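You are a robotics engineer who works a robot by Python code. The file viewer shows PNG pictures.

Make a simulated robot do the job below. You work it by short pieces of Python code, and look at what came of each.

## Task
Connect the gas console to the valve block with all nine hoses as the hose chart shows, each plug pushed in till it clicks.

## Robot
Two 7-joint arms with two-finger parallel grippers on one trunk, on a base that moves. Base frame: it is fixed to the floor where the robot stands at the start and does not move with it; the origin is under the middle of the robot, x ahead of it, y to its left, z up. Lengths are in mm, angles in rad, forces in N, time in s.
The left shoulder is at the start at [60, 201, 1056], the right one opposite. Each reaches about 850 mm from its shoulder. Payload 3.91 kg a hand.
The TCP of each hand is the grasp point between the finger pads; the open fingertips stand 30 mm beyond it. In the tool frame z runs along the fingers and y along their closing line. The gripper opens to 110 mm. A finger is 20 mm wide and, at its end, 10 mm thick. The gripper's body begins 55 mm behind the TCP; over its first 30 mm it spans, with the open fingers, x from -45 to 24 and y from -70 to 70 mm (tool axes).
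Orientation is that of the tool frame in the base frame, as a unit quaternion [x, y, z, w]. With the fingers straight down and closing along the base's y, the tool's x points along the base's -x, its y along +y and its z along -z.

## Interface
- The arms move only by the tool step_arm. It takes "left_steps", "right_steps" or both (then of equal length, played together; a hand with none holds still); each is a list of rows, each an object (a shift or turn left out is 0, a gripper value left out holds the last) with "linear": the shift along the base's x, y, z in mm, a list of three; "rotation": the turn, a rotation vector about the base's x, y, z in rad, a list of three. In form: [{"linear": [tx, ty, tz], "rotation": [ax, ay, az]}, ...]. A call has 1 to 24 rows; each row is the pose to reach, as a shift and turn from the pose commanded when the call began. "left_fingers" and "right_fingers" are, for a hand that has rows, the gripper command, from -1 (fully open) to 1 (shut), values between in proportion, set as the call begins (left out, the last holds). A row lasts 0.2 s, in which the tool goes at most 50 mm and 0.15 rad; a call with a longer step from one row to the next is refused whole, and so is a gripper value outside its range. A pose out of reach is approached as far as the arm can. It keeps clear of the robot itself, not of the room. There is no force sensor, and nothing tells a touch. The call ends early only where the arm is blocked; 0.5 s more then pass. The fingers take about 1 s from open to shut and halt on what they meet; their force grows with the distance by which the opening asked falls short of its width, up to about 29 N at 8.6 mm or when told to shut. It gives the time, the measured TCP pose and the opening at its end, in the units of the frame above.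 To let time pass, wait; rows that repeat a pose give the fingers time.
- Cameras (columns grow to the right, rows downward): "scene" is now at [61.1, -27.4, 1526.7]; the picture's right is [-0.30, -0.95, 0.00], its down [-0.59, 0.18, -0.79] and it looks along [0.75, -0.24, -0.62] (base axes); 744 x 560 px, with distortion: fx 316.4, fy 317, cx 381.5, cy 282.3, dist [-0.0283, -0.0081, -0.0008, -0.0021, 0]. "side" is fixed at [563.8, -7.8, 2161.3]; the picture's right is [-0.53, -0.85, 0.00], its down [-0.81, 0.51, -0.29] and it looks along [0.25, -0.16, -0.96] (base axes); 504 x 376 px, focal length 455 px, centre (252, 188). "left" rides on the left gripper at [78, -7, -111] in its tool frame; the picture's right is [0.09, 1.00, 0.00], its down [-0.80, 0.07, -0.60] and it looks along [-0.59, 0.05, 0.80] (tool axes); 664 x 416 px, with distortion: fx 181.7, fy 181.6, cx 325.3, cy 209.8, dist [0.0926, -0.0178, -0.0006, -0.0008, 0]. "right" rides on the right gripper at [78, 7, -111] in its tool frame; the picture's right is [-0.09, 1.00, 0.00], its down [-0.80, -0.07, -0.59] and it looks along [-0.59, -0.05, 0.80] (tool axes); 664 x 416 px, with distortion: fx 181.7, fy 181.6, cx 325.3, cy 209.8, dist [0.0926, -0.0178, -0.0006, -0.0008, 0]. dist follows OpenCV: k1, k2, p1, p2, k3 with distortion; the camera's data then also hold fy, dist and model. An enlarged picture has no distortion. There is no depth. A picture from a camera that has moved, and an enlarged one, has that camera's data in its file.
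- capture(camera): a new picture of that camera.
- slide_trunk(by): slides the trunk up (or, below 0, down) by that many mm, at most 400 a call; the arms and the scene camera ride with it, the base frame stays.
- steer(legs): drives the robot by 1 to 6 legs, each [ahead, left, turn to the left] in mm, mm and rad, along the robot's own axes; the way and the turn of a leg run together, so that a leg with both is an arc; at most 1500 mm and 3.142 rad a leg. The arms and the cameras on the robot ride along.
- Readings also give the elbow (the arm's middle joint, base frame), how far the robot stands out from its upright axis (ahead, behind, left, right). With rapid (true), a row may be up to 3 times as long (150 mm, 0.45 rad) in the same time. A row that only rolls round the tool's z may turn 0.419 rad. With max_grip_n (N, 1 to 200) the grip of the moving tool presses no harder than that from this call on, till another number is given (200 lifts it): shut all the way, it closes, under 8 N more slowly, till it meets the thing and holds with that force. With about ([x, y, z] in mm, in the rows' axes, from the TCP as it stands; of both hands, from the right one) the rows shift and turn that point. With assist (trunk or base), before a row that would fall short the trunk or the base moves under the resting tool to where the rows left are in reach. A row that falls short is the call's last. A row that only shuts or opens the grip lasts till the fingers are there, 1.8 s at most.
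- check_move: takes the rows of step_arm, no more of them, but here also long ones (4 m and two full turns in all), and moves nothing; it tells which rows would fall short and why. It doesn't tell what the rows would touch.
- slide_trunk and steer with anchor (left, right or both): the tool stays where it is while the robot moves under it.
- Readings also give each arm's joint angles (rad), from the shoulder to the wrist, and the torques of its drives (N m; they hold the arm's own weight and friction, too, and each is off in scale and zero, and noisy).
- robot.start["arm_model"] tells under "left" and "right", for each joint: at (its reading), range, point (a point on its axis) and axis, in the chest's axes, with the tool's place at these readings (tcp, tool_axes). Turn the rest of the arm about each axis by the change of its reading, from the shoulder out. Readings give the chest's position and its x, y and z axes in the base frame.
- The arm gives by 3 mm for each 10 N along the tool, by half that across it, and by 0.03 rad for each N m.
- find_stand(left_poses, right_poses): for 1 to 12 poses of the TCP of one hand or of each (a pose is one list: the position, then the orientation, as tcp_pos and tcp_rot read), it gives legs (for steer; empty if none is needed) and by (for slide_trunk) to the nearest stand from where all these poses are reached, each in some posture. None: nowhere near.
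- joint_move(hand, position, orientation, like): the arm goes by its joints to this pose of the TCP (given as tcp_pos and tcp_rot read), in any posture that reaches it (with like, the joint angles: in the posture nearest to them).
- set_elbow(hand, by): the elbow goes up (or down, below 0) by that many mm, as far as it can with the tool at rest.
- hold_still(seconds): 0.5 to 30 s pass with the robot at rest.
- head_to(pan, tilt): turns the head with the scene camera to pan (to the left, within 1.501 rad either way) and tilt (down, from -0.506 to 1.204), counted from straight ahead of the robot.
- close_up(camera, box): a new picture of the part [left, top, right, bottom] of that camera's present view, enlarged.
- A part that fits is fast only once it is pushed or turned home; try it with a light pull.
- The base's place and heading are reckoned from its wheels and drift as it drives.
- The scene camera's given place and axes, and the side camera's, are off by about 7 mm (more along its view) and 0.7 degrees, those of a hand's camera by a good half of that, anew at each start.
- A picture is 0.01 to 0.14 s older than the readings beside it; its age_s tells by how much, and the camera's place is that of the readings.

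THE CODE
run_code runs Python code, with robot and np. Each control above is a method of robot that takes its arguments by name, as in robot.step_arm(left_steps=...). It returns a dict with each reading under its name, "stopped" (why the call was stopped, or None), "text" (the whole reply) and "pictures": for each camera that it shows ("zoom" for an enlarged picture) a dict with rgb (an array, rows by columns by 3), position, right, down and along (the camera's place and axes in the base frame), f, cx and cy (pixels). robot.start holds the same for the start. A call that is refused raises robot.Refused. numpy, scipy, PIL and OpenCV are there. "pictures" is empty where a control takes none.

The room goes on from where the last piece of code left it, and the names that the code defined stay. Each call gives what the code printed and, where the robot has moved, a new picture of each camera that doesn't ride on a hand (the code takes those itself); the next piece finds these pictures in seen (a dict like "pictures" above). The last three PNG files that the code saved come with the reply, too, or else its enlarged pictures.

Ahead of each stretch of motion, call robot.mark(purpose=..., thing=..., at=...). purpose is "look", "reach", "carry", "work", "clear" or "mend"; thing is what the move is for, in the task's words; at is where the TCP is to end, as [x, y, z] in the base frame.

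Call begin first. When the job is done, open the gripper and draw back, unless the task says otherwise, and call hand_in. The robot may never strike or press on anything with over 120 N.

Request:
begin()

```text
The code runs in /workdir/runs/start0.
clock: 0.0
left_tcp_pos: [450.8, 252.6, 999.9]
left_tcp_rot: [-0.001, 1.0, 0.0, -0.001]
left_grip_width: 110.2
left_joint angles: [-0.009, 0.363, -0.002, 1.738, -0.4, 1.077, 0.204]
left_joint torques: [-3.09, -15.1, 1.06, -4.31, 0.12, 0.18, -0.05]
left_elbow: [180.6, 310.4, 1352.5]
right_tcp_pos: [363.0, -104.3, 999.0]
right_tcp_rot: [0.0, 1.0, 0.0, 0.0]
right_grip_width: 110.0
right_joint angles: [-0.314, 0.323, 0.154, 2.007, -0.428, 1.019, 0.726]
right_joint torques: [-2.46, -8.33, 2.03, -4.77, 0.0, 0.01, 0.08]
right_elbow: [161.2, -278.9, 1369.6]
trunk travel left (down, up): [-500.0, 90.0]
robot x, y, heading: [-0.9, 0.8, 0.001]
stands out: [498.0, 287.0, 374.0, 351.0]
chest position: [1.9, 1.1, 1055.6]
chest axes: [[1.0, 0.0, -0.0016], [0.0, 1.0, -0.0003], [0.0016, 0.0003, 1.0]]
head pan, tilt: [-0.304, 0.661]
at 0 s; pictures: scene, side
```

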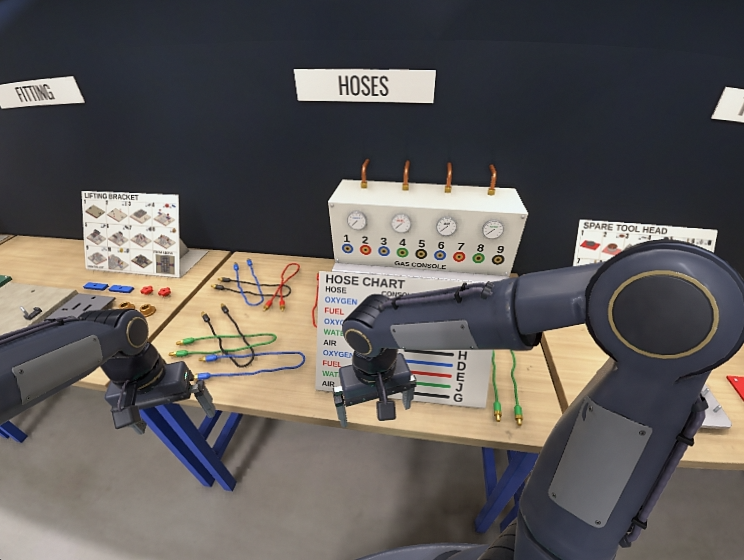

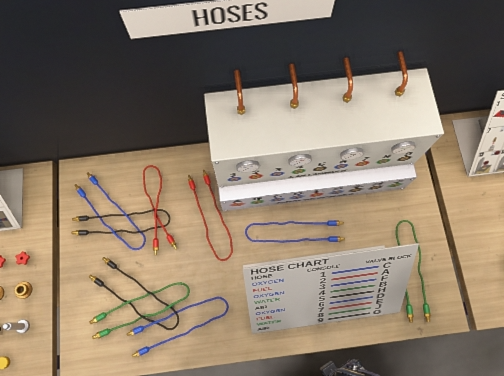

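```python
from PIL import Image
import cv2, json
print(robot.start.keys())
print({k:v for k,v in robot.start.items() if k not in('pictures','text')})
for c in ('scene','side'):
    print({k:v for k,v in robot.start['pictures'][c].items() if k!='rgb'})
def sv(p,name):
    Image.fromarray(p['rgb']).save(name)
r=robot.close_up(camera='side',box=[235,235,425,345]); z=r['pictures']['zoom']; sv(z,'a.png'); print({k:v for k,v in z.items() if k!='rgb'}, z['rgb'].shape)
r=robot.close_up(camera='side',box=[195,110,445,260]); z=r['pictures']['zoom']; sv(z,'b.png')
r=robot.close_up(camera='scene',box=[310,180,540,350]); z=r['pictures']['zoom']; sv(z,'c.png')
print(r['text'])
```

```text
dict_keys(['stopped', 'text', 'clock', 'left_tcp_pos', 'left_tcp_rot', 'left_grip_width', 'left_joint angles', 'left_joint torques', 'left_elbow', 'right_tcp_pos', 'right_tcp_rot', 'right_grip_width', 'right_joint angles', 'right_joint torques', 'right_elbow', 'trunk travel left (down, up)', 'robot x, y, heading', 'stands out', 'chest position', 'chest axes', 'head pan, tilt', 'pictures', 'arm_model'])
{'stopped': None, 'clock': 0.0, 'left_tcp_pos': [450.8, 252.6, 999.9], 'left_tcp_rot': [-0.001, 1.0, 0.0, -0.001], 'left_grip_width': 110.2, 'left_joint angles': [-0.009, 0.363, -0.002, 1.738, -0.4, 1.077, 0.204], 'left_joint torques': [-3.09, -15.1, 1.06, -4.31, 0.12, 0.18, -0.05], 'left_elbow': [180.6, 310.4, 1352.5], 'right_tcp_pos': [363.0, -104.3, 999.0], 'right_tcp_rot': [0.0, 1.0, 0.0, 0.0], 'right_grip_width': 110.0, 'right_joint angles': [-0.314, 0.323, 0.154, 2.007, -0.428, 1.019, 0.726], 'right_joint torques': [-2.46, -8.33, 2.03, -4.77, 0.0, 0.01, 0.08], 'right_elbow': [161.2, -278.9, 1369.6], 'trunk travel left (down, up)': [-500.0, 90.0], 'robot x, y, heading': [-0.9, 0.8, 0.001], 'stands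 out': [498.0, 287.0, 374.0, 351.0], 'chest position': [1.9, 1.1, 1055.6], 'chest axes': [[1.0, 0.0, -0.0016], [0.0, 1.0, -0.0003], [0.0016, 0.0003, 1.0]], 'head pan, tilt': [-0.304, 0.661], 'arm_model': {'left': {'at': [-0.00908, 0.36338, -0.00244, 1.73852, -0.39916, 1.07652, 0.20438], 'range': [[-2.25147, 2.25147], [-1.46608, 2.05949], [-2.56563, 2.56563], [0.03491, 2.6529], [-2.86234, 2.86234], [-2.00713, 2.00713], [-3.00197, 3.00197]], 'point': [[58.5, 146.0, -150.8], [58.3, 201.1, 0.4], [94.2, 233.3, 89.6], [177.9, 308.3, 297.8], [264.1, 290.5, 250.6], [447.2, 252.6, 150.3], [447.4, 252.6, 80.3]], 'axis': [[-0.0015, 0.3426, 0.9395], [0.0096, 0.9394, -0.3426], [-0.354, -0.3173, -0.8798], [0.0073, 0.9397, -0.3418], [-0.8631, 0.1786, 0.4725], [0.203, 0.9792, 0.0007], [-0.0023, -0.0003, 1.0]], 'slides': [False, False, False, False, False, False, False], 'tcp': [447.7, 252.7, -54.7], 'tool_axes': [[-1.0, 0.0, -0.0023], [0.0, 1.0, 0.0003], [0.0023, 0.0003, -1.0]]}, 'right': {'at': [-0.31346, 0.32289, 0.15359, 2.00765, -0.42691, 1.0198, 0.72641], 'range': [[-2.25147, 2.25147], [-1.46608, 2.05949], [-2.56563, 2.56563], [0.03491, 2.6529], [-2.86234, 2.86234], [-2.00713, 2.00713], [-3.00197, 3.00197]], 'point': [[58.5, -146.5, -150.9], [58.3, -201.7, 0.3], [88.7, -225.4, 94.0], [159.8, -280.6, 312.8], [223.5, -224.1, 260.7], [358.9, -104.0, 150.0], [359.1, -104.0, 80.0]], 'axis': [[0.0015, 0.3432, -0.9393], [-0.3088, 0.8935, 0.3259], [0.3004, -0.2335, 0.9248], [-0.4433, 0.8243, 0.3522], [0.6381, 0.5661, -0.5219], [-0.6642, 0.7476, -0.0011], [0.0021, 0.0004, -1.0]], 'slides': [False, False, False, False, False, False, False], 'tcp': [359.3, -103.9, -55.0], 'tool_axes': [[-1.0, 0.0, -0.0021], [0.0, 1.0, 0.0004], [0.0021, 0.0004, -1.0]]}}}
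{'position': array([  61.1,  -27.4, 1526.7]), 'right': array([-2.991e-01, -9.542e-01,  8.000e-04]), 'down': array([-0.5871,  0.1834, -0.7885]), 'along': array([ 0.7522, -0.2363, -0.6151]), 'f': 316.4, 'cx': 381.5, 'cy': 282.3, 'fy': 317.0, 'dist': array([-0.0283, -0.0081, -0.0008, -0.0021,  0.    ]), 'model': 'radial', 'age_s': 0.03}
{'position': array([ 563.8,   -7.8, 2161.3]), 'right': array([-0.5317, -0.8469,  0.    ]), 'down': array([-0.8101,  0.5086, -0.2917]), 'along': array([ 0.2471, -0.1551, -0.9565]), 'f': 455.4, 'cx': 252.0, 'cy': 188.0, 'age_s': 0.044}
{'position': array([ 563.8,   -7.8, 2161.3]), 'right': array([-0.5317, -0.8469,  0.    ]), 'down': array([-0.8101,  0.5086, -0.2917]), 'along': array([ 0.2471, -0.1551, -0.9565]), 'f': 1208.1, 'cx': 45.1, 'cy': -82.6, 'age_s': 0.044} (376, 504, 3)
3.20 times; it has an f, cx and cy of its own
at 0 s; pictures: a.png, b.png, c.png
```

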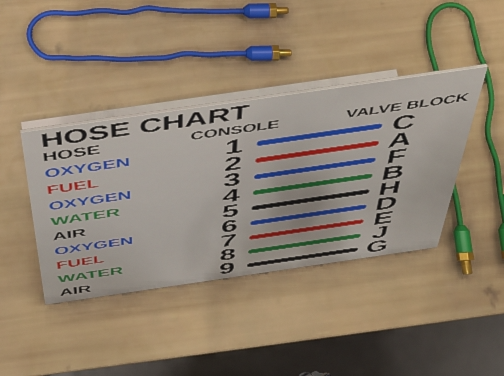

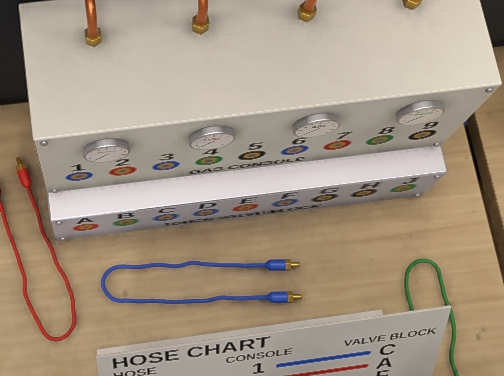

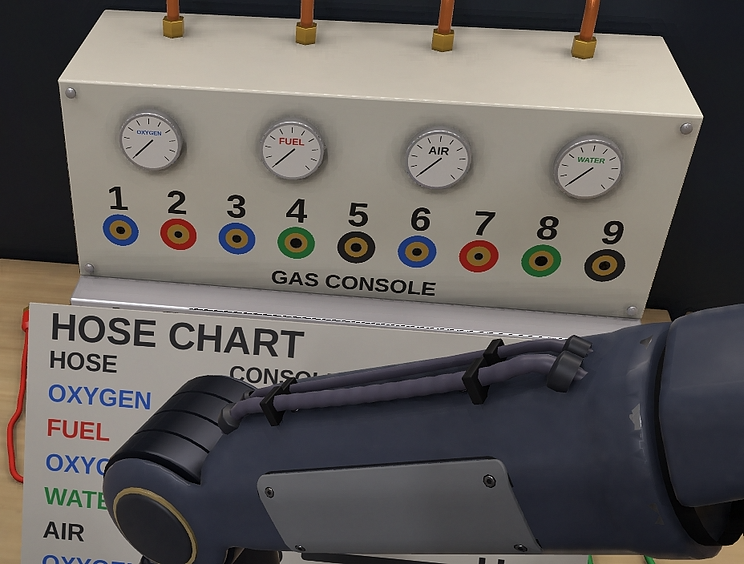

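```python
def cu(cam,box,name=None,up=1):
    r=robot.close_up(camera=cam,box=box); z=r['pictures']['zoom']
    if name:
        im=Image.fromarray(z['rgb'])
        if up!=1: im=im.resize((int(im.width*up),int(im.height*up)),Image.LANCZOS)
        im.save(name)
    return z
Z={}
Z['s1']=cu('side',[60,150,245,275],'a.png',2)
Z['s2']=cu('side',[70,245,245,370],'b.png',2)
Z['s3']=cu('side',[330,200,490,340],'c.png',2)
```

```text
at 0 s; pictures: a.png, b.png, c.png
```

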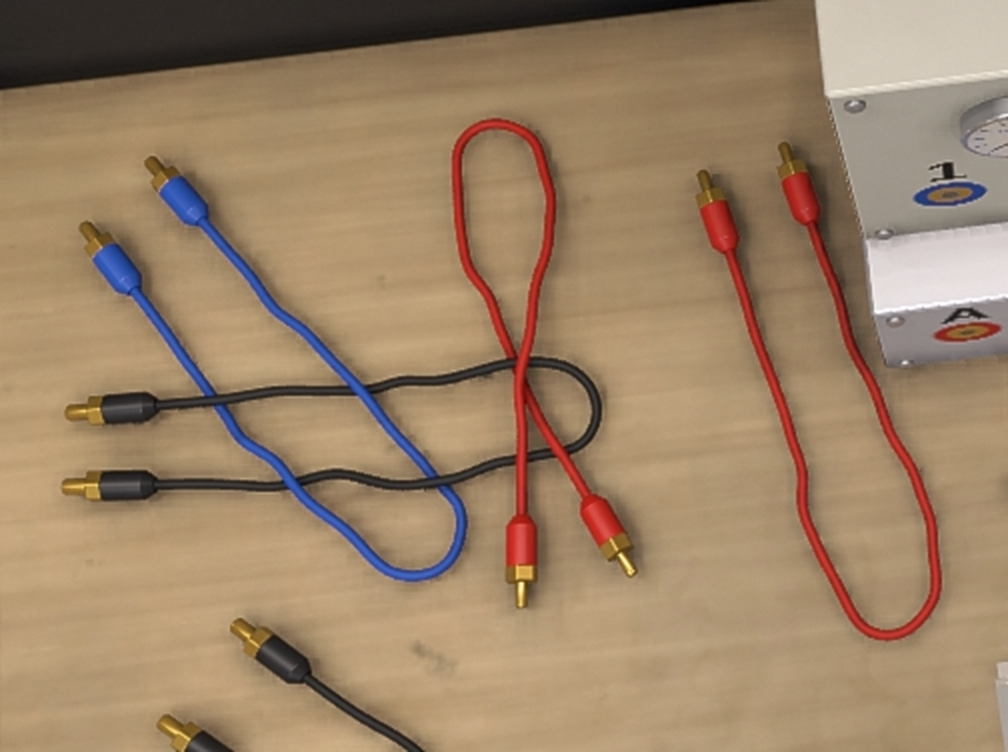

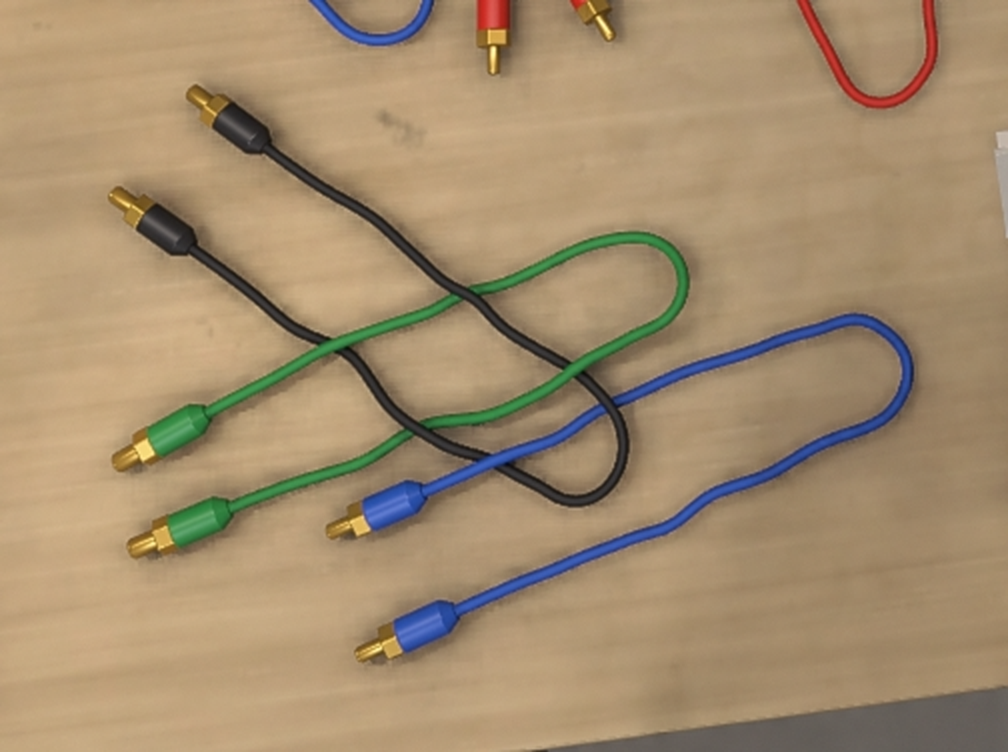

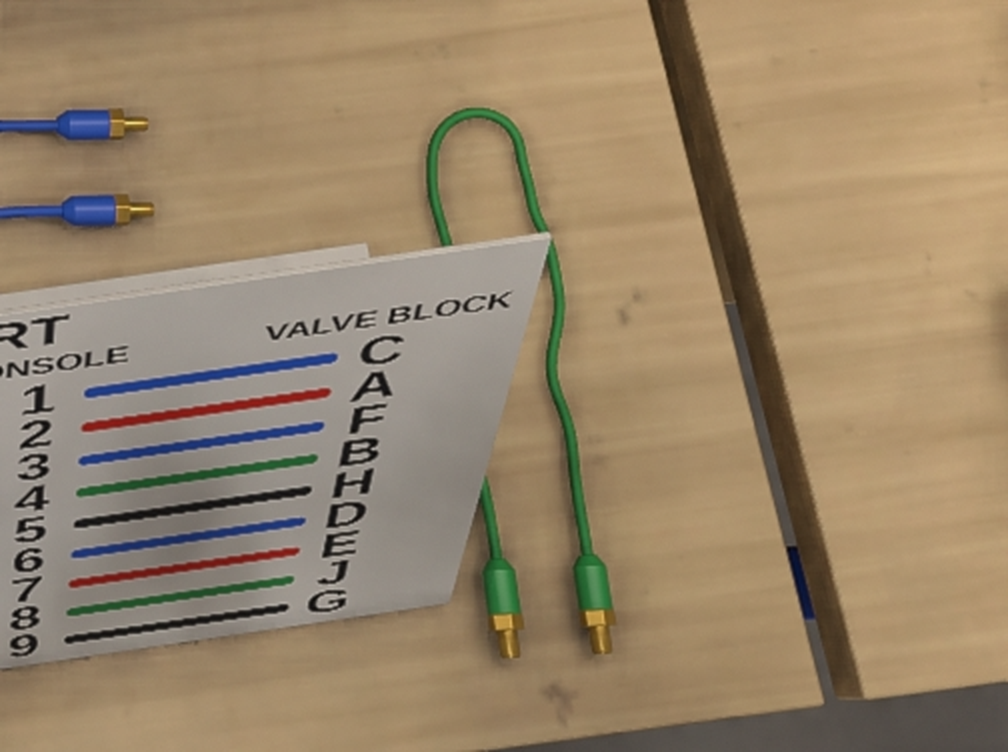

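```python
Z['c1']=cu('scene',[195,245,330,340],'a.png',1.5)
Z['c2']=cu('scene',[160,300,320,400],'b.png',1.5)
Z['c3']=cu('scene',[440,320,570,440],'c.png',1.5)
for k in Z: print(k,Z[k]['rgb'].shape,Z[k]['f'],Z[k]['cx'],Z[k]['cy'],Z[k].get('fy'))
```

```text
s1 (376, 504, 3) 1240.7 523.1 121.3 None
s2 (376, 504, 3) 1311.6 524.2 -156.2 None
s3 (376, 504, 3) 1223.1 -172.3 -32.2 None
c1 (564, 744, 3) 1723.5 1024.3 225.5 None
c2 (564, 744, 3) 1435.9 1022.9 -30.1 None
c3 (564, 744, 3) 1442.9 -203.6 -172.3 None
at 0 s; pictures: a.png, b.png, c.png
```

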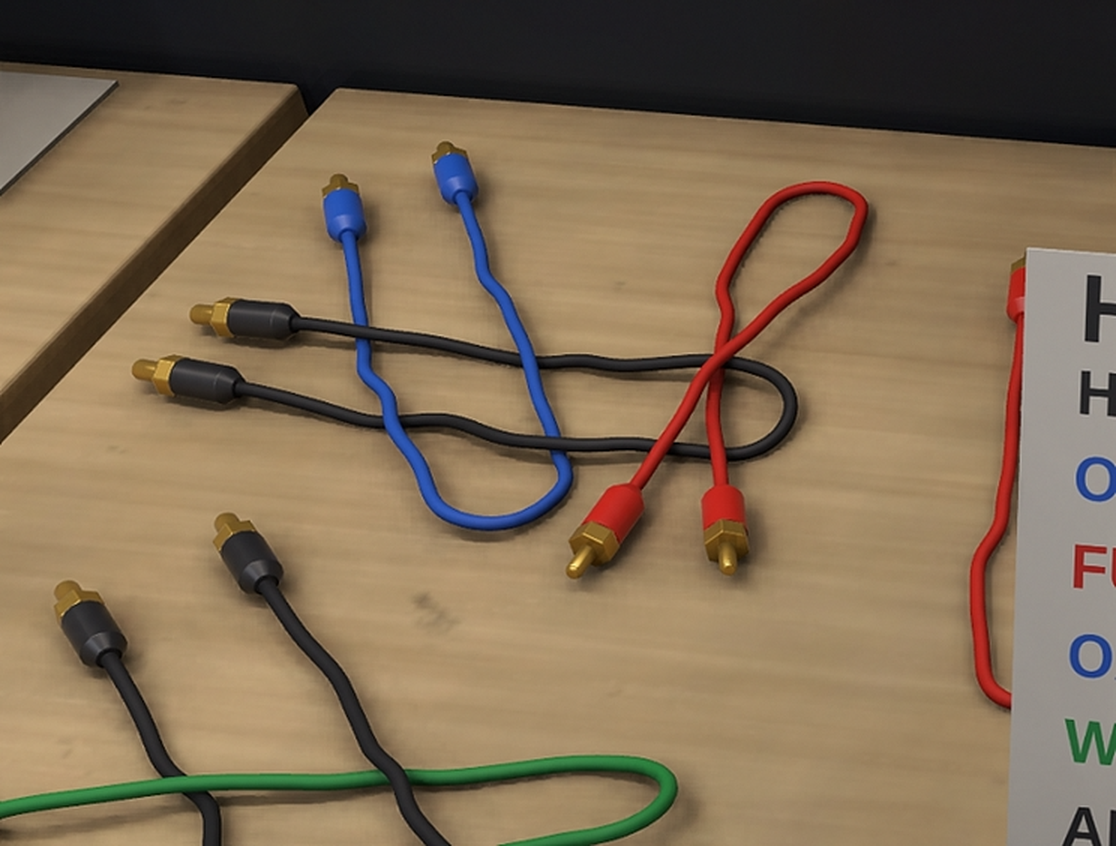

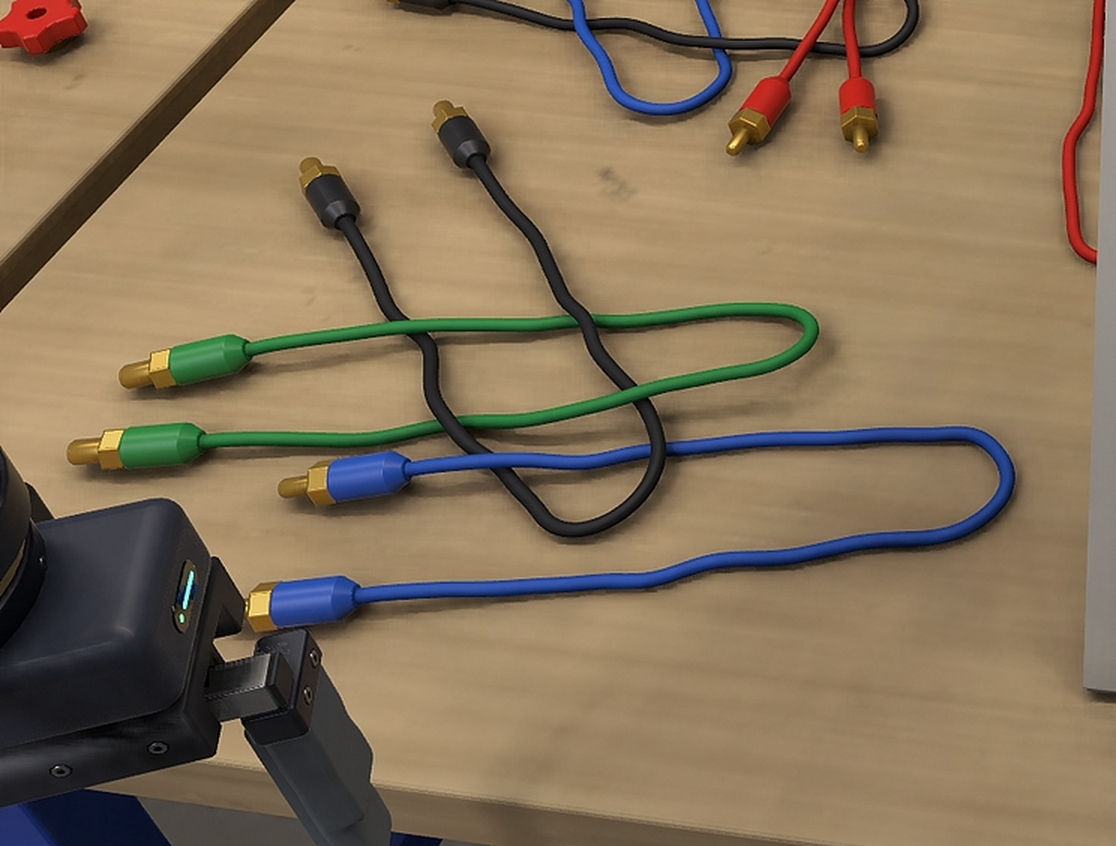

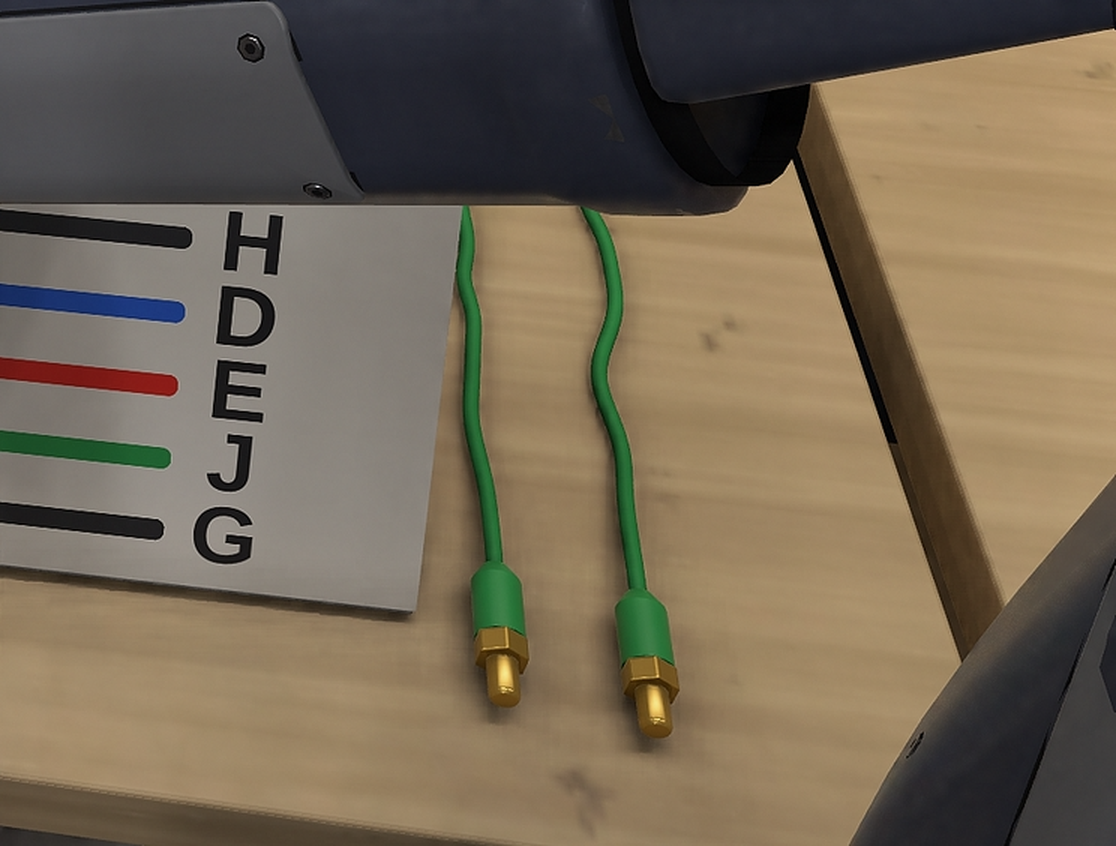

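```python
from scipy.spatial.transform import Rotation as Rot
np.set_printoptions(precision=1,suppress=True,linewidth=160)
def ray(p,uv,up=1):
    u,v=np.array(uv,float)/up
    fx=p['f']; fy=p.get('fy') or fx
    x=(u-p['cx'])/fx; y=(v-p['cy'])/fy
    d=p.get('dist')
    if d is not None and np.any(d):
        q=cv2.undistortPointsIter(np.array([[[x,y]]]),np.eye(3),np.array(d,float),None,None,(3,100,1e-10))[0,0]; x,y=q
    dd=np.array(p['along'])+x*np.array(p['right'])+y*np.array(p['down'])
    return np.array(p['position'],float),dd/np.linalg.norm(dd)
def proj(p,P,up=1):
    P=np.atleast_2d(np.array(P,float))-np.array(p['position'])
    c=np.stack([P@np.array(p['right']),P@np.array(p['down']),P@np.array(p['along'])],1)
    x=c[:,0]/c[:,2]; y=c[:,1]/c[:,2]
    d=p.get('dist')
    if d is not None:
        k1,k2,p1,p2,k3=d; r2=x*x+y*y; k=1+k1*r2+k2*r2**2+k3*r2**3
        x,y=x*k+2*p1*x*y+p2*(r2+2*x*x), y*k+p1*(r2+2*y*y)+2*p2*x*y
    fy=p.get('fy') or p['f']
    return np.stack([x*p['f']+p['cx'],y*fy+p['cy']],1)*up
def tri(rays):
    A=np.zeros((3,3));b=np.zeros(3)
    for o,d in rays:
        M=np.eye(3)-np.outer(d,d);A+=M;b+=M@o
    X=np.linalg.solve(A,b)
    return X,[float(np.linalg.norm(np.cross(X-o,d))) for o,d in rays]
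def onz(r,z):
    o,d=r; return o+d*(z-o[2])/d[2]
pairs={
'blueA1':(('s1',(148,160)),('c1',(445,147))),
'blueA2':(('s1',(84,225)),('c1',(337,179))),
'blkA1':(('s1',(66,412)),('c1',(191,313))),
'blkA2':(('s1',(63,487)),('c1',(133,369))),
'redA1':(('s1',(522,604)),('c1',(573,572))),
'redA2':(('s1',(633,573)),('c1',(727,567))),
'blkB1':(('s2',(190,91)),('c2',(441,104))),
'blkB2':(('s2',(112,192)),('c2',(308,162))),
'grn1':(('s2',(114,464)),('c2',(120,377))),
'grn2':(('s2',(129,549)),('c2',(68,452))),
'blueB1':(('s2',(328,532)),('c2',(279,488))),
'grnR1':(('s3',(511,655)),('c3',(506,700))),
'grnR2':(('s3',(602,651)),('c3',(657,731))),
'chartBR':(('s3',(450,602)),('c3',(413,610))),
}
for k,(a,b) in pairs.items():
    X,e=tri([ray(Z[a[0]],a[1],2),ray(Z[b[0]],b[1],1.5)]); print(k,X,np.round(e,1))
Z['s4']=cu('side',[205,140,330,235],'a.png',2)
Z['s5']=cu('side',[315,120,440,215],'b.png',2)
Z['c4']=cu('scene',[322,200,530,300],'c.png',1.5)
```

```text
blueA1 [1223.   173.8  824.7] [8.3 8.3]
blueA2 [1206.5  221.6  826.5] [7.9 7.9]
blkA1 [1114.1  277.9  826.2] [7.1 7.1]
blkA2 [1076.4  297.3  827.7] [6.9 6.9]
redA1 [886.8 117.  827.1] [5.9 5.9]
redA2 [868.9  58.3 829.5] [5.6 5.6]
blkB1 [959.2 251.3 829.6] [7.2 7.2]
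blkB2 [934.9 307.5 829. ] [7. 7.]
grn1 [816.8 365.8 828.2] [6.3 6.3]
grn2 [777.2 376.9 830. ] [6. 6.]
blueB1 [732.9 292.6 829.1] [5.5 5.5]
grnR1 [ 336.5 -395.6  829.8] [2.4 2.4]
grnR2 [ 312.6 -437.2  829.5] [2.4 2.4]
chartBR [ 374.7 -385.1  827.9] [2. 2.]
at 0 s; pictures: a.png, b.png, c.png
```

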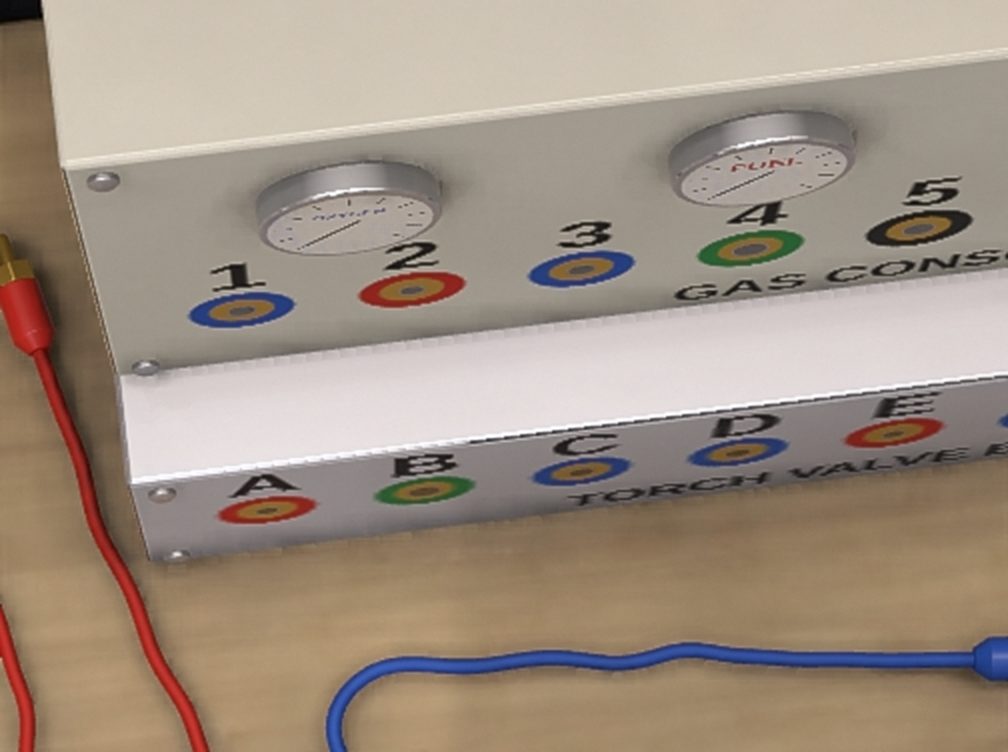

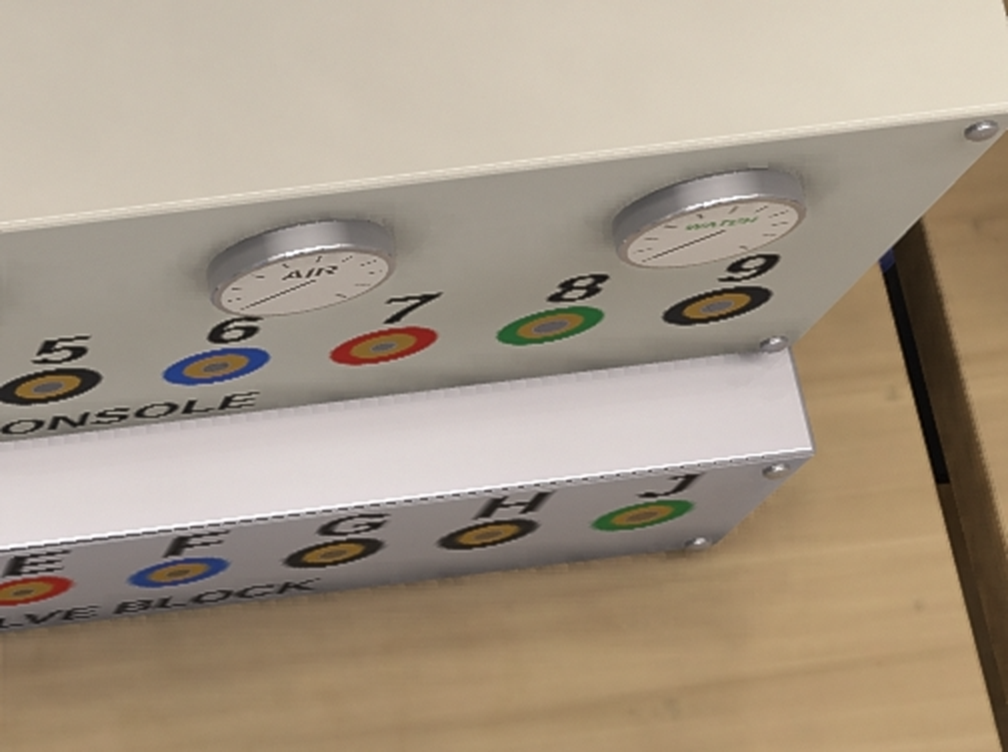

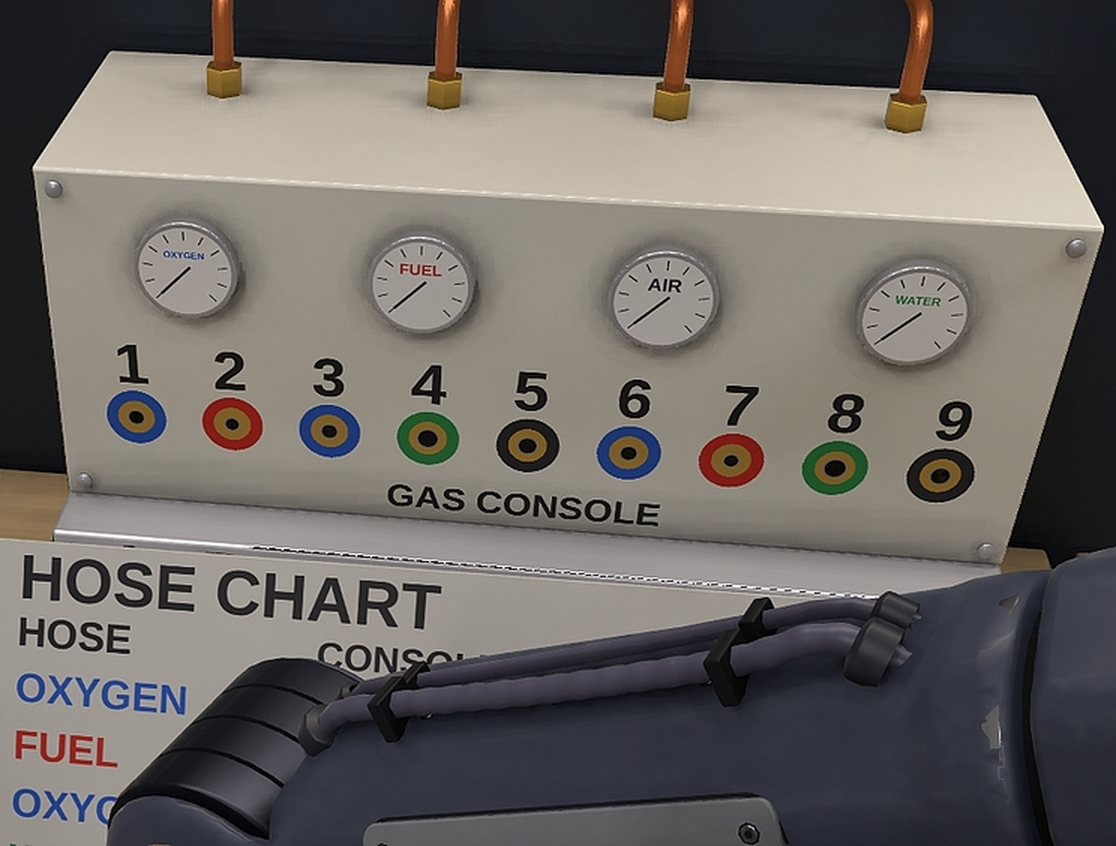

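```python
pc={1:(136,417),2:(232,424),3:(329,431),4:(428,438),5:(527,445),6:(628,453),7:(731,460),8:(835,468),9:(940,475)}
ps={1:('s4',(242,310)),2:('s4',(412,290)),3:('s4',(582,269)),4:('s4',(751,248)),5:('s4',(919,228)),6:('s5',(217,366)),7:('s5',(384,345)),8:('s5',(551,325)),9:('s5',(717,305))}
PT={}
for k in pc:
    X,e=tri([ray(Z[ps[k][0]],ps[k][1],2),ray(Z['c4'],pc[k],1.5)]); PT[k]=X; print(k,X,np.round(e,1))
for n,a,b in [('TL',('s4',(63,165)),(35,168)),('BL',('s4',(119,376)),(70,493)),('VL',('s4',(130,482)),(54,538)),('BR',('s5',(790,347)),(1003,565)),('boltTR',('s5',(981,130)),(1076,247))]:
    X,e=tri([ray(Z[a[0]],a[1],2),ray(Z['c4'],b,1.5)]); print(n,X,np.round(e,1))
S0=robot.start['pictures']
for n,a,b in [('chartTL',(243.7,264.5),(319,271)),('chartBL',(252.5,333),(316,390))]:
    X,e=tri([ray(S0['side'],a),ray(S0['scene'],b)]); print(n,X,np.round(e,1))
print('valve bottom', onz(ray(Z['s4'],(150,560),2),820), onz(ray(Z['s5'],(713,546),2),820))
for uv in [(60,375),(58,162),(470,333),(200,143)]: print(uv,onz(ray(S0['side'],uv),820))
for c in ('left','right'):
    r=robot.capture(camera=c); p=r['pictures'][c]; Z[c+'0']=p; Image.fromarray(p['rgb']).resize((1328,832),Image.LANCZOS).save(c+'.png'); print({k:v for k,v in p.items() if k!='rgb'})
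```

```text
1 [ 911.5 -175.8  993.3] [5.6 5.6]
2 [ 886.5 -228.5  993.5] [5.4 5.4]
3 [ 861.8 -281.3  993.6] [5. 5.]
4 [ 837.2 -334.4  993.6] [4.9 4.9]
5 [ 812.4 -386.8  994. ] [4.5 4.5]
6 [ 787.6 -439.7  993.7] [4.1 4.1]
7 [ 763.1 -492.8  993.9] [4.1 4.1]
8 [ 738.4 -545.8  993.6] [3.9 3.9]
9 [ 713.6 -598.4  994.2] [3.8 3.8]
TL [ 933.3 -133.8 1146.6] [6.5 6.5]
BL [ 931.6 -134.3  933.7] [5.7 5.7]
VL [ 898.  -117.7  926.1] [5.4 5.4]
BR [ 693.9 -641.9  934.8] [5. 5.]
boltTR [ 697.3 -629.8 1138.1] [3.6 3.6]
chartTL [ 693.5  -67.4 1080.4] [1.3 1.3]
chartBL [549.4  -4.1 823.1] [3.9 3.9]
valve bottom [ 896.4 -111.9  820. ] [ 659.1 -619.5  820. ]
(60, 375) [736.6 504.2 820. ]
(58, 162) [1305.7  244.3  820. ]
(470, 333) [ 224.6 -517.2  820. ]
(200, 143) [1124.6 -164.9  820. ]
{'position': array([ 372.6,  246.2, 1110. ]), 'right': array([-0.1,  1. ,  0. ]), 'down': array([0.8, 0.1, 0.6]), 'along': array([ 0.6,  0.1, -0.8]), 'f': 181.7, 'cx': 325.3, 'cy': 209.8, 'fy': 181.6, 'dist': array([ 0.1, -0. , -0. , -0. ,  0. ]), 'model': 'radial', 'age_s': 0.03}
{'position': array([ 283.6,  -96.6, 1112.5]), 'right': array([ 0.1,  1. , -0. ]), 'down': array([ 0.8, -0.1,  0.6]), 'along': array([ 0.6, -0.1, -0.8]), 'f': 181.7, 'cx': 325.3, 'cy': 209.8, 'fy': 181.6, 'dist': array([ 0.1, -0. , -0. , -0. ,  0. ]), 'model': 'radial', 'age_s': 0.045}
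at 0 s; pictures: left.png, right.png
```

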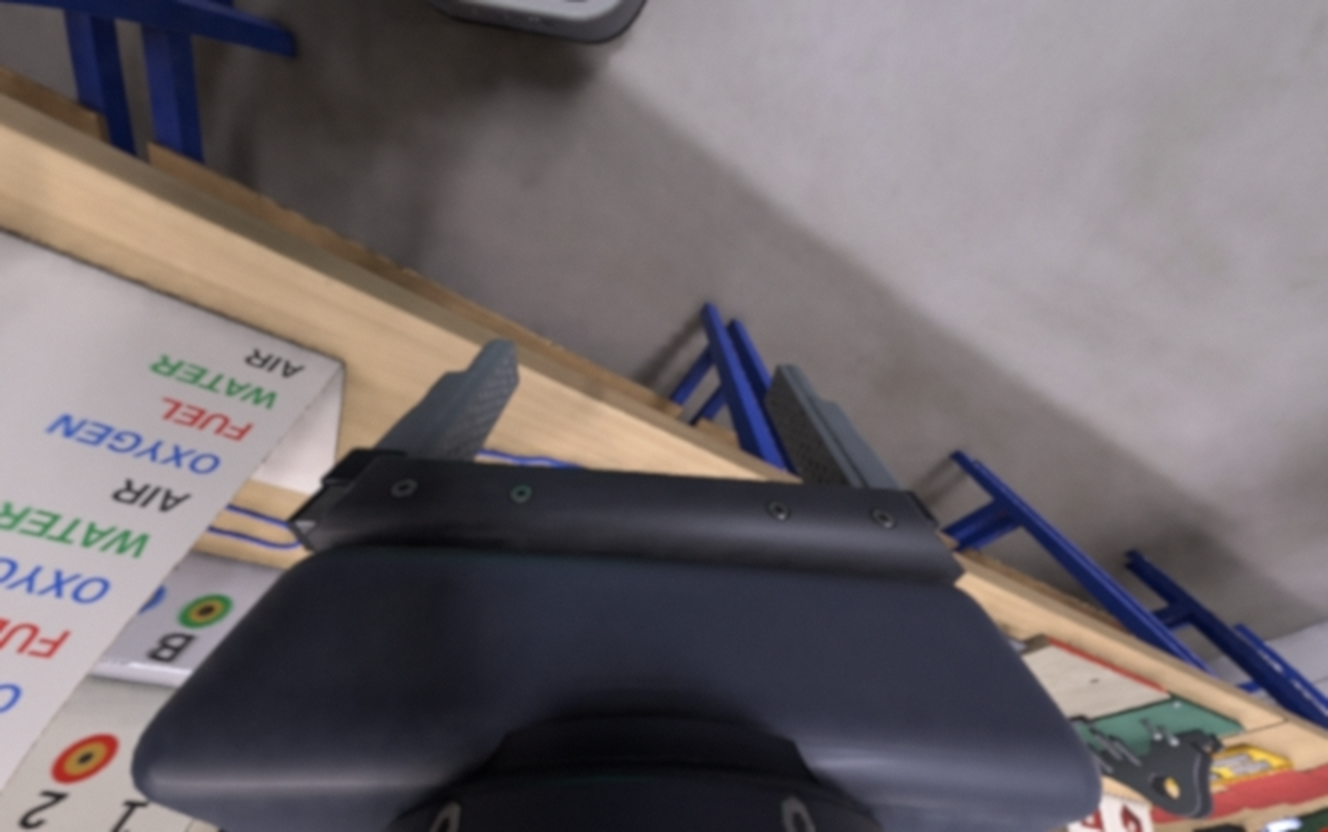

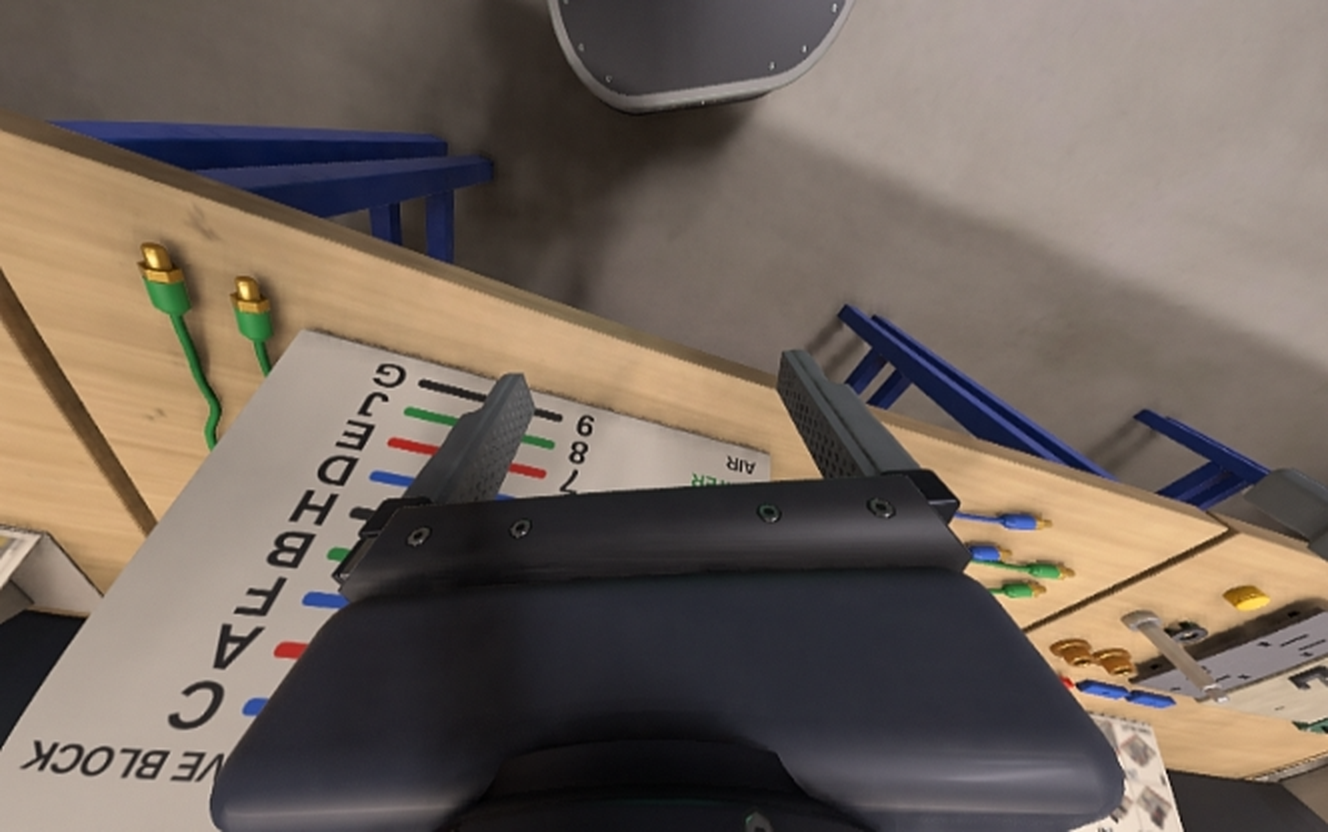

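```python
Z['g1']=cu('scene',[85,330,235,445],'a.png',1.5)
Z['g2']=cu('scene',[305,310,455,435],'b.png',1.5)
Z['g3']=cu('right',[0,0,480,240],'c.png',2)
```

```text
at 0 s; pictures: a.png, b.png, c.png
```

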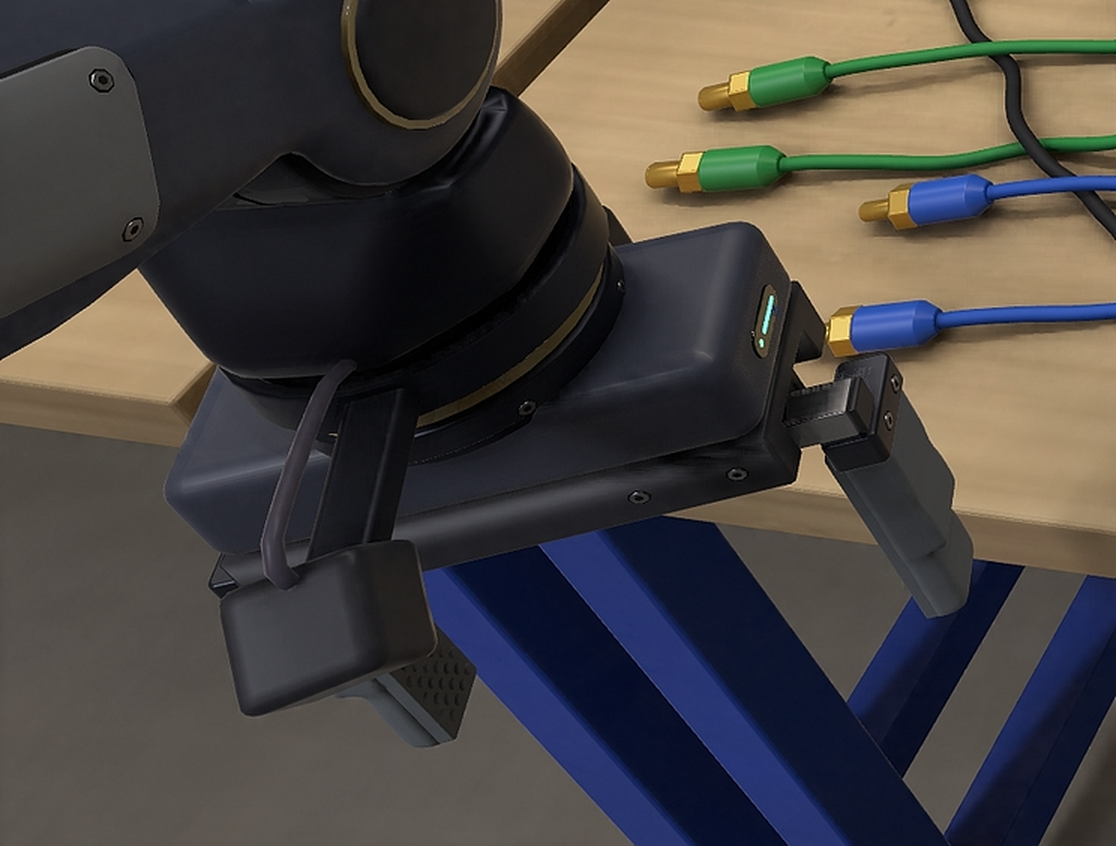

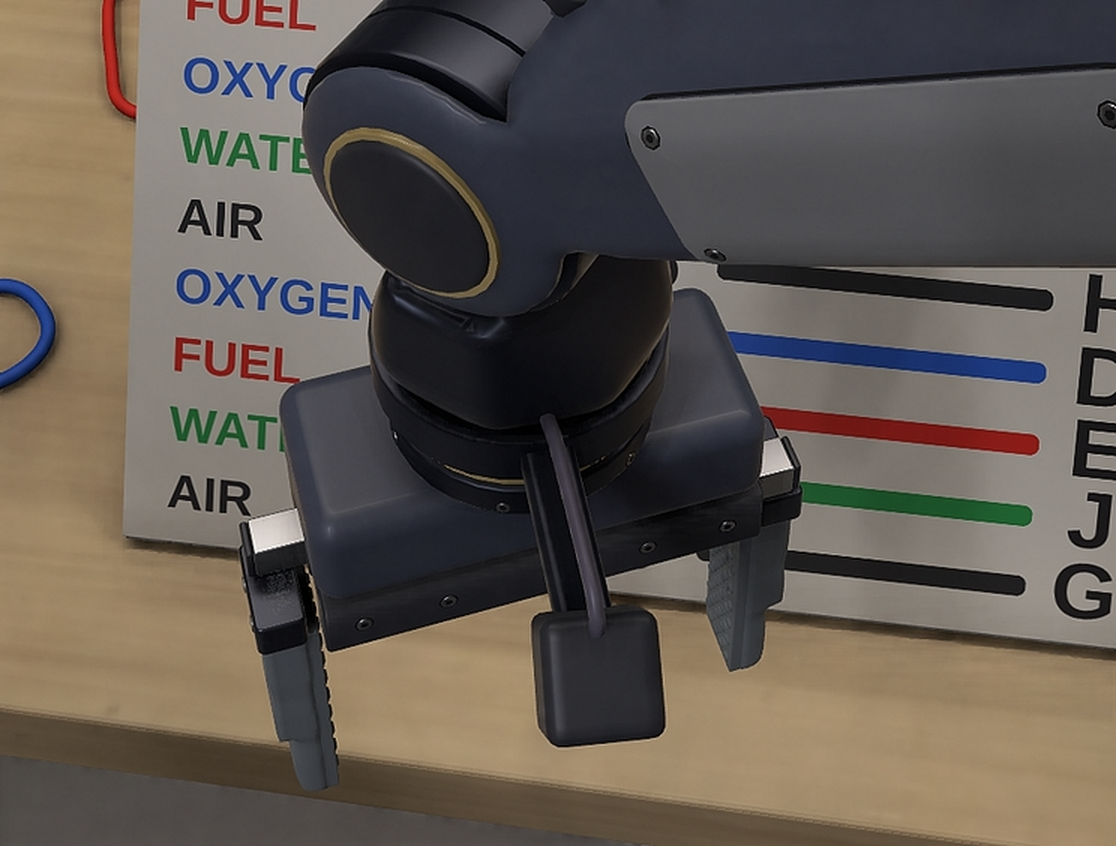

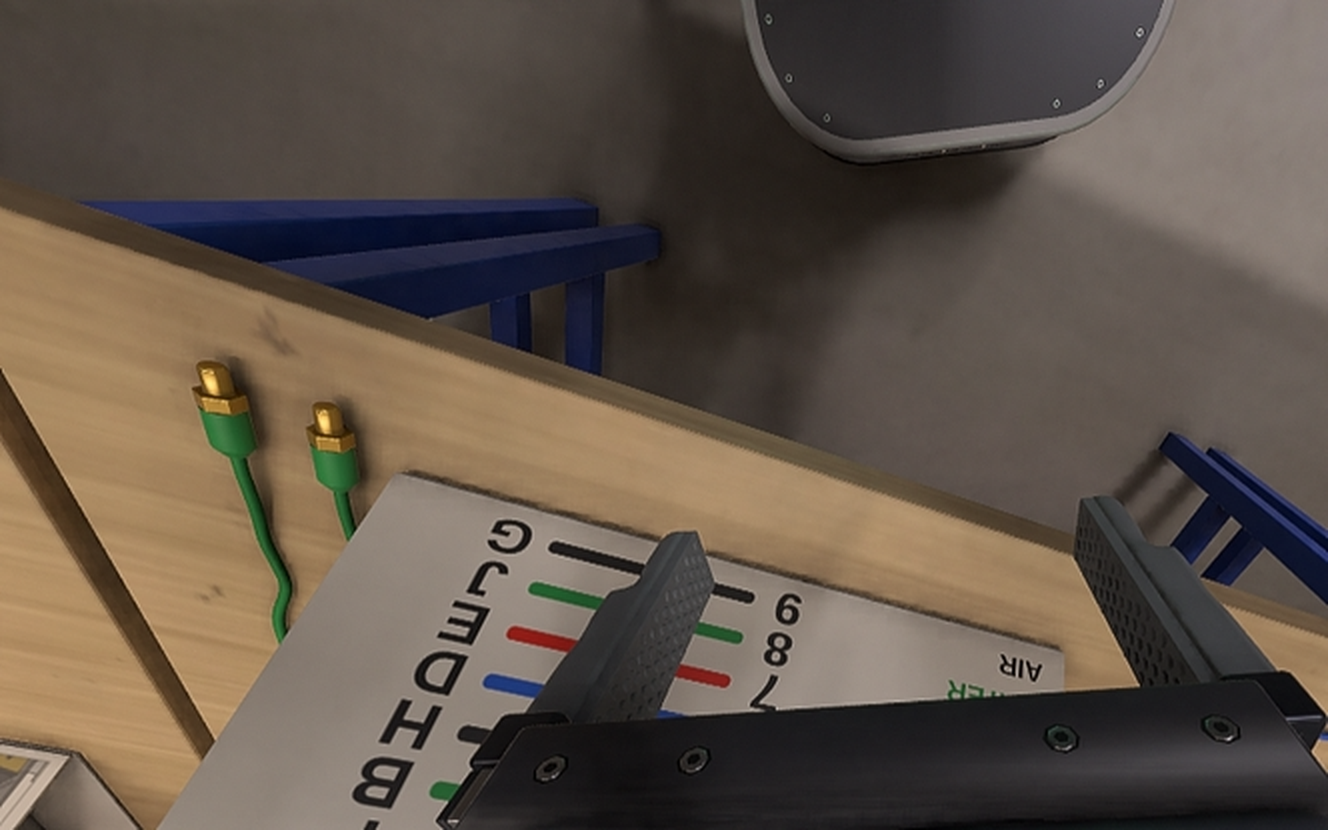

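```python
YAW=-np.arctan2(197.9,422.6)
Rb=Rot.from_euler('z',YAW).as_matrix()   # bench -> base
def toB(P): return np.array(P,float)@Rb
def toW(P): return np.array(P,float)@Rb.T
print(YAW)
for k in PT: print(k,toB(PT[k]))
for h in (0,150,250,350):
    print('base front',h,[onz(ray(Z['g3'],uv,2),h) for uv in [(745,10),(790,115),(860,160),(1060,132),(1130,90),(1175,5)]])
print('feet',[toB(onz(ray(Z['g3'],uv,2),0)) for uv in [(660,245),(597,210),(1168,440),(1210,455)]])
print('edge',[toB(onz(ray(Z['g3'],uv,2),820)) for uv in [(0,205),(1070,553)]])
print('edge',[toB(onz(ray(Z['s2'],uv,2),820)) for uv in [(550,748),(1005,688)]],[toB(onz(ray(Z['s3'],uv,2),820)) for uv in [(490,748),(822,702),(650,2)]])
X,e=tri([ray(Z['g3'],(400,472),2),ray(Z['c3'],(413,610),1.5),ray(Z['s3'],(450,602),2)]);print('chartBR',toB(X),e)
X,e=tri([ray(Z['g3'],(1062,652),2),ray(Z['g2'],(124,536),1.5)]);print('chartBL',toB(X),e)
X,e=tri([ray(Z['g3'],(210,366),2),ray(Z['c3'],(657,728),1.5),ray(Z['s3'],(602,651),2)]);print('grnR2',toB(X),e)
Z['s6']=cu('side',[235,235,335,345],'a.png',2)
Z['s7']=cu('side',[290,205,380,270],'b.png',2)
Z['c5']=cu('scene',[300,250,400,325],'c.png',1.5)
```

```text
-0.43796061318733526
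1 [900.  227.3 993.3]
2 [899.7 169.  993.5]
3 [899.8 110.7 993.6]
4 [900.   52.3 993.6]
5 [899.8  -5.7 994. ]
6 [899.8 -64.2 993.7]
7 [ 900.1 -122.6  993.9]
8 [ 900.2 -181.2  993.6]
9 [ 900.1 -239.2  994.2]
base front 0 [array([  53.9, -277.4,    0. ]), array([ 169.1, -235.5,    0. ]), array([ 231.8, -135.1,    0. ]), array([225.4, 177.6,   0. ]), array([186.1, 277.2,   0. ]), array([102.2, 324.6,   0. ])]
base front 150 [array([  84.8, -253. ,  150. ]), array([ 184.5, -216.8,  150. ]), array([ 238.8, -129.9,  150. ]), array([233.2, 140.7, 150. ]), array([199.2, 226.8, 150. ]), array([126.7, 267.8, 150. ])]
base front 250 [array([ 105.5, -236.8,  250. ]), array([ 194.8, -204.3,  250. ]), array([ 243.4, -126.4,  250. ]), array([238.5, 116. , 250. ]), array([208. , 193.2, 250. ]), array([143. , 229.9, 250. ])]
base front 350 [array([ 126.1, -220.5,  350. ]), array([ 205.1, -191.8,  350. ]), array([ 248.1, -123. ,  350. ]), array([243.7,  91.4, 350. ]), array([216.8, 159.6, 350. ]), array([159.3, 192.1, 350. ])]
feet [array([ 492.2, -309.6,    0. ]), array([ 478.1, -413.3,    0. ]), array([478. , 720.9,   0. ]), array([474.6, 824.6,   0. ])]
edge [array([ 432.5, -328.6,  820. ]), array([426.4, 201.7, 820. ])]
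edge [array([425.3, 482. , 820. ]), array([425.4, 263.9, 820. ])] [array([ 428., -195.,  820.]), array([ 429.1, -372.5,  820. ]), array([ 811.6, -374.4,  820. ])]
chartBR [ 505.9 -188.4  822.7] [6.732850956862998, 4.746945211373587, 3.5207093576041086]
chartBL [480.6 217.5 852.6] [2.393879221598184, 2.393879221598164]
grnR2 [ 471.7 -262.5  827.3] [5.399892918412482, 4.40411712849763, 3.27770107005319]
at 0 s; pictures: a.png, b.png, c.png
```

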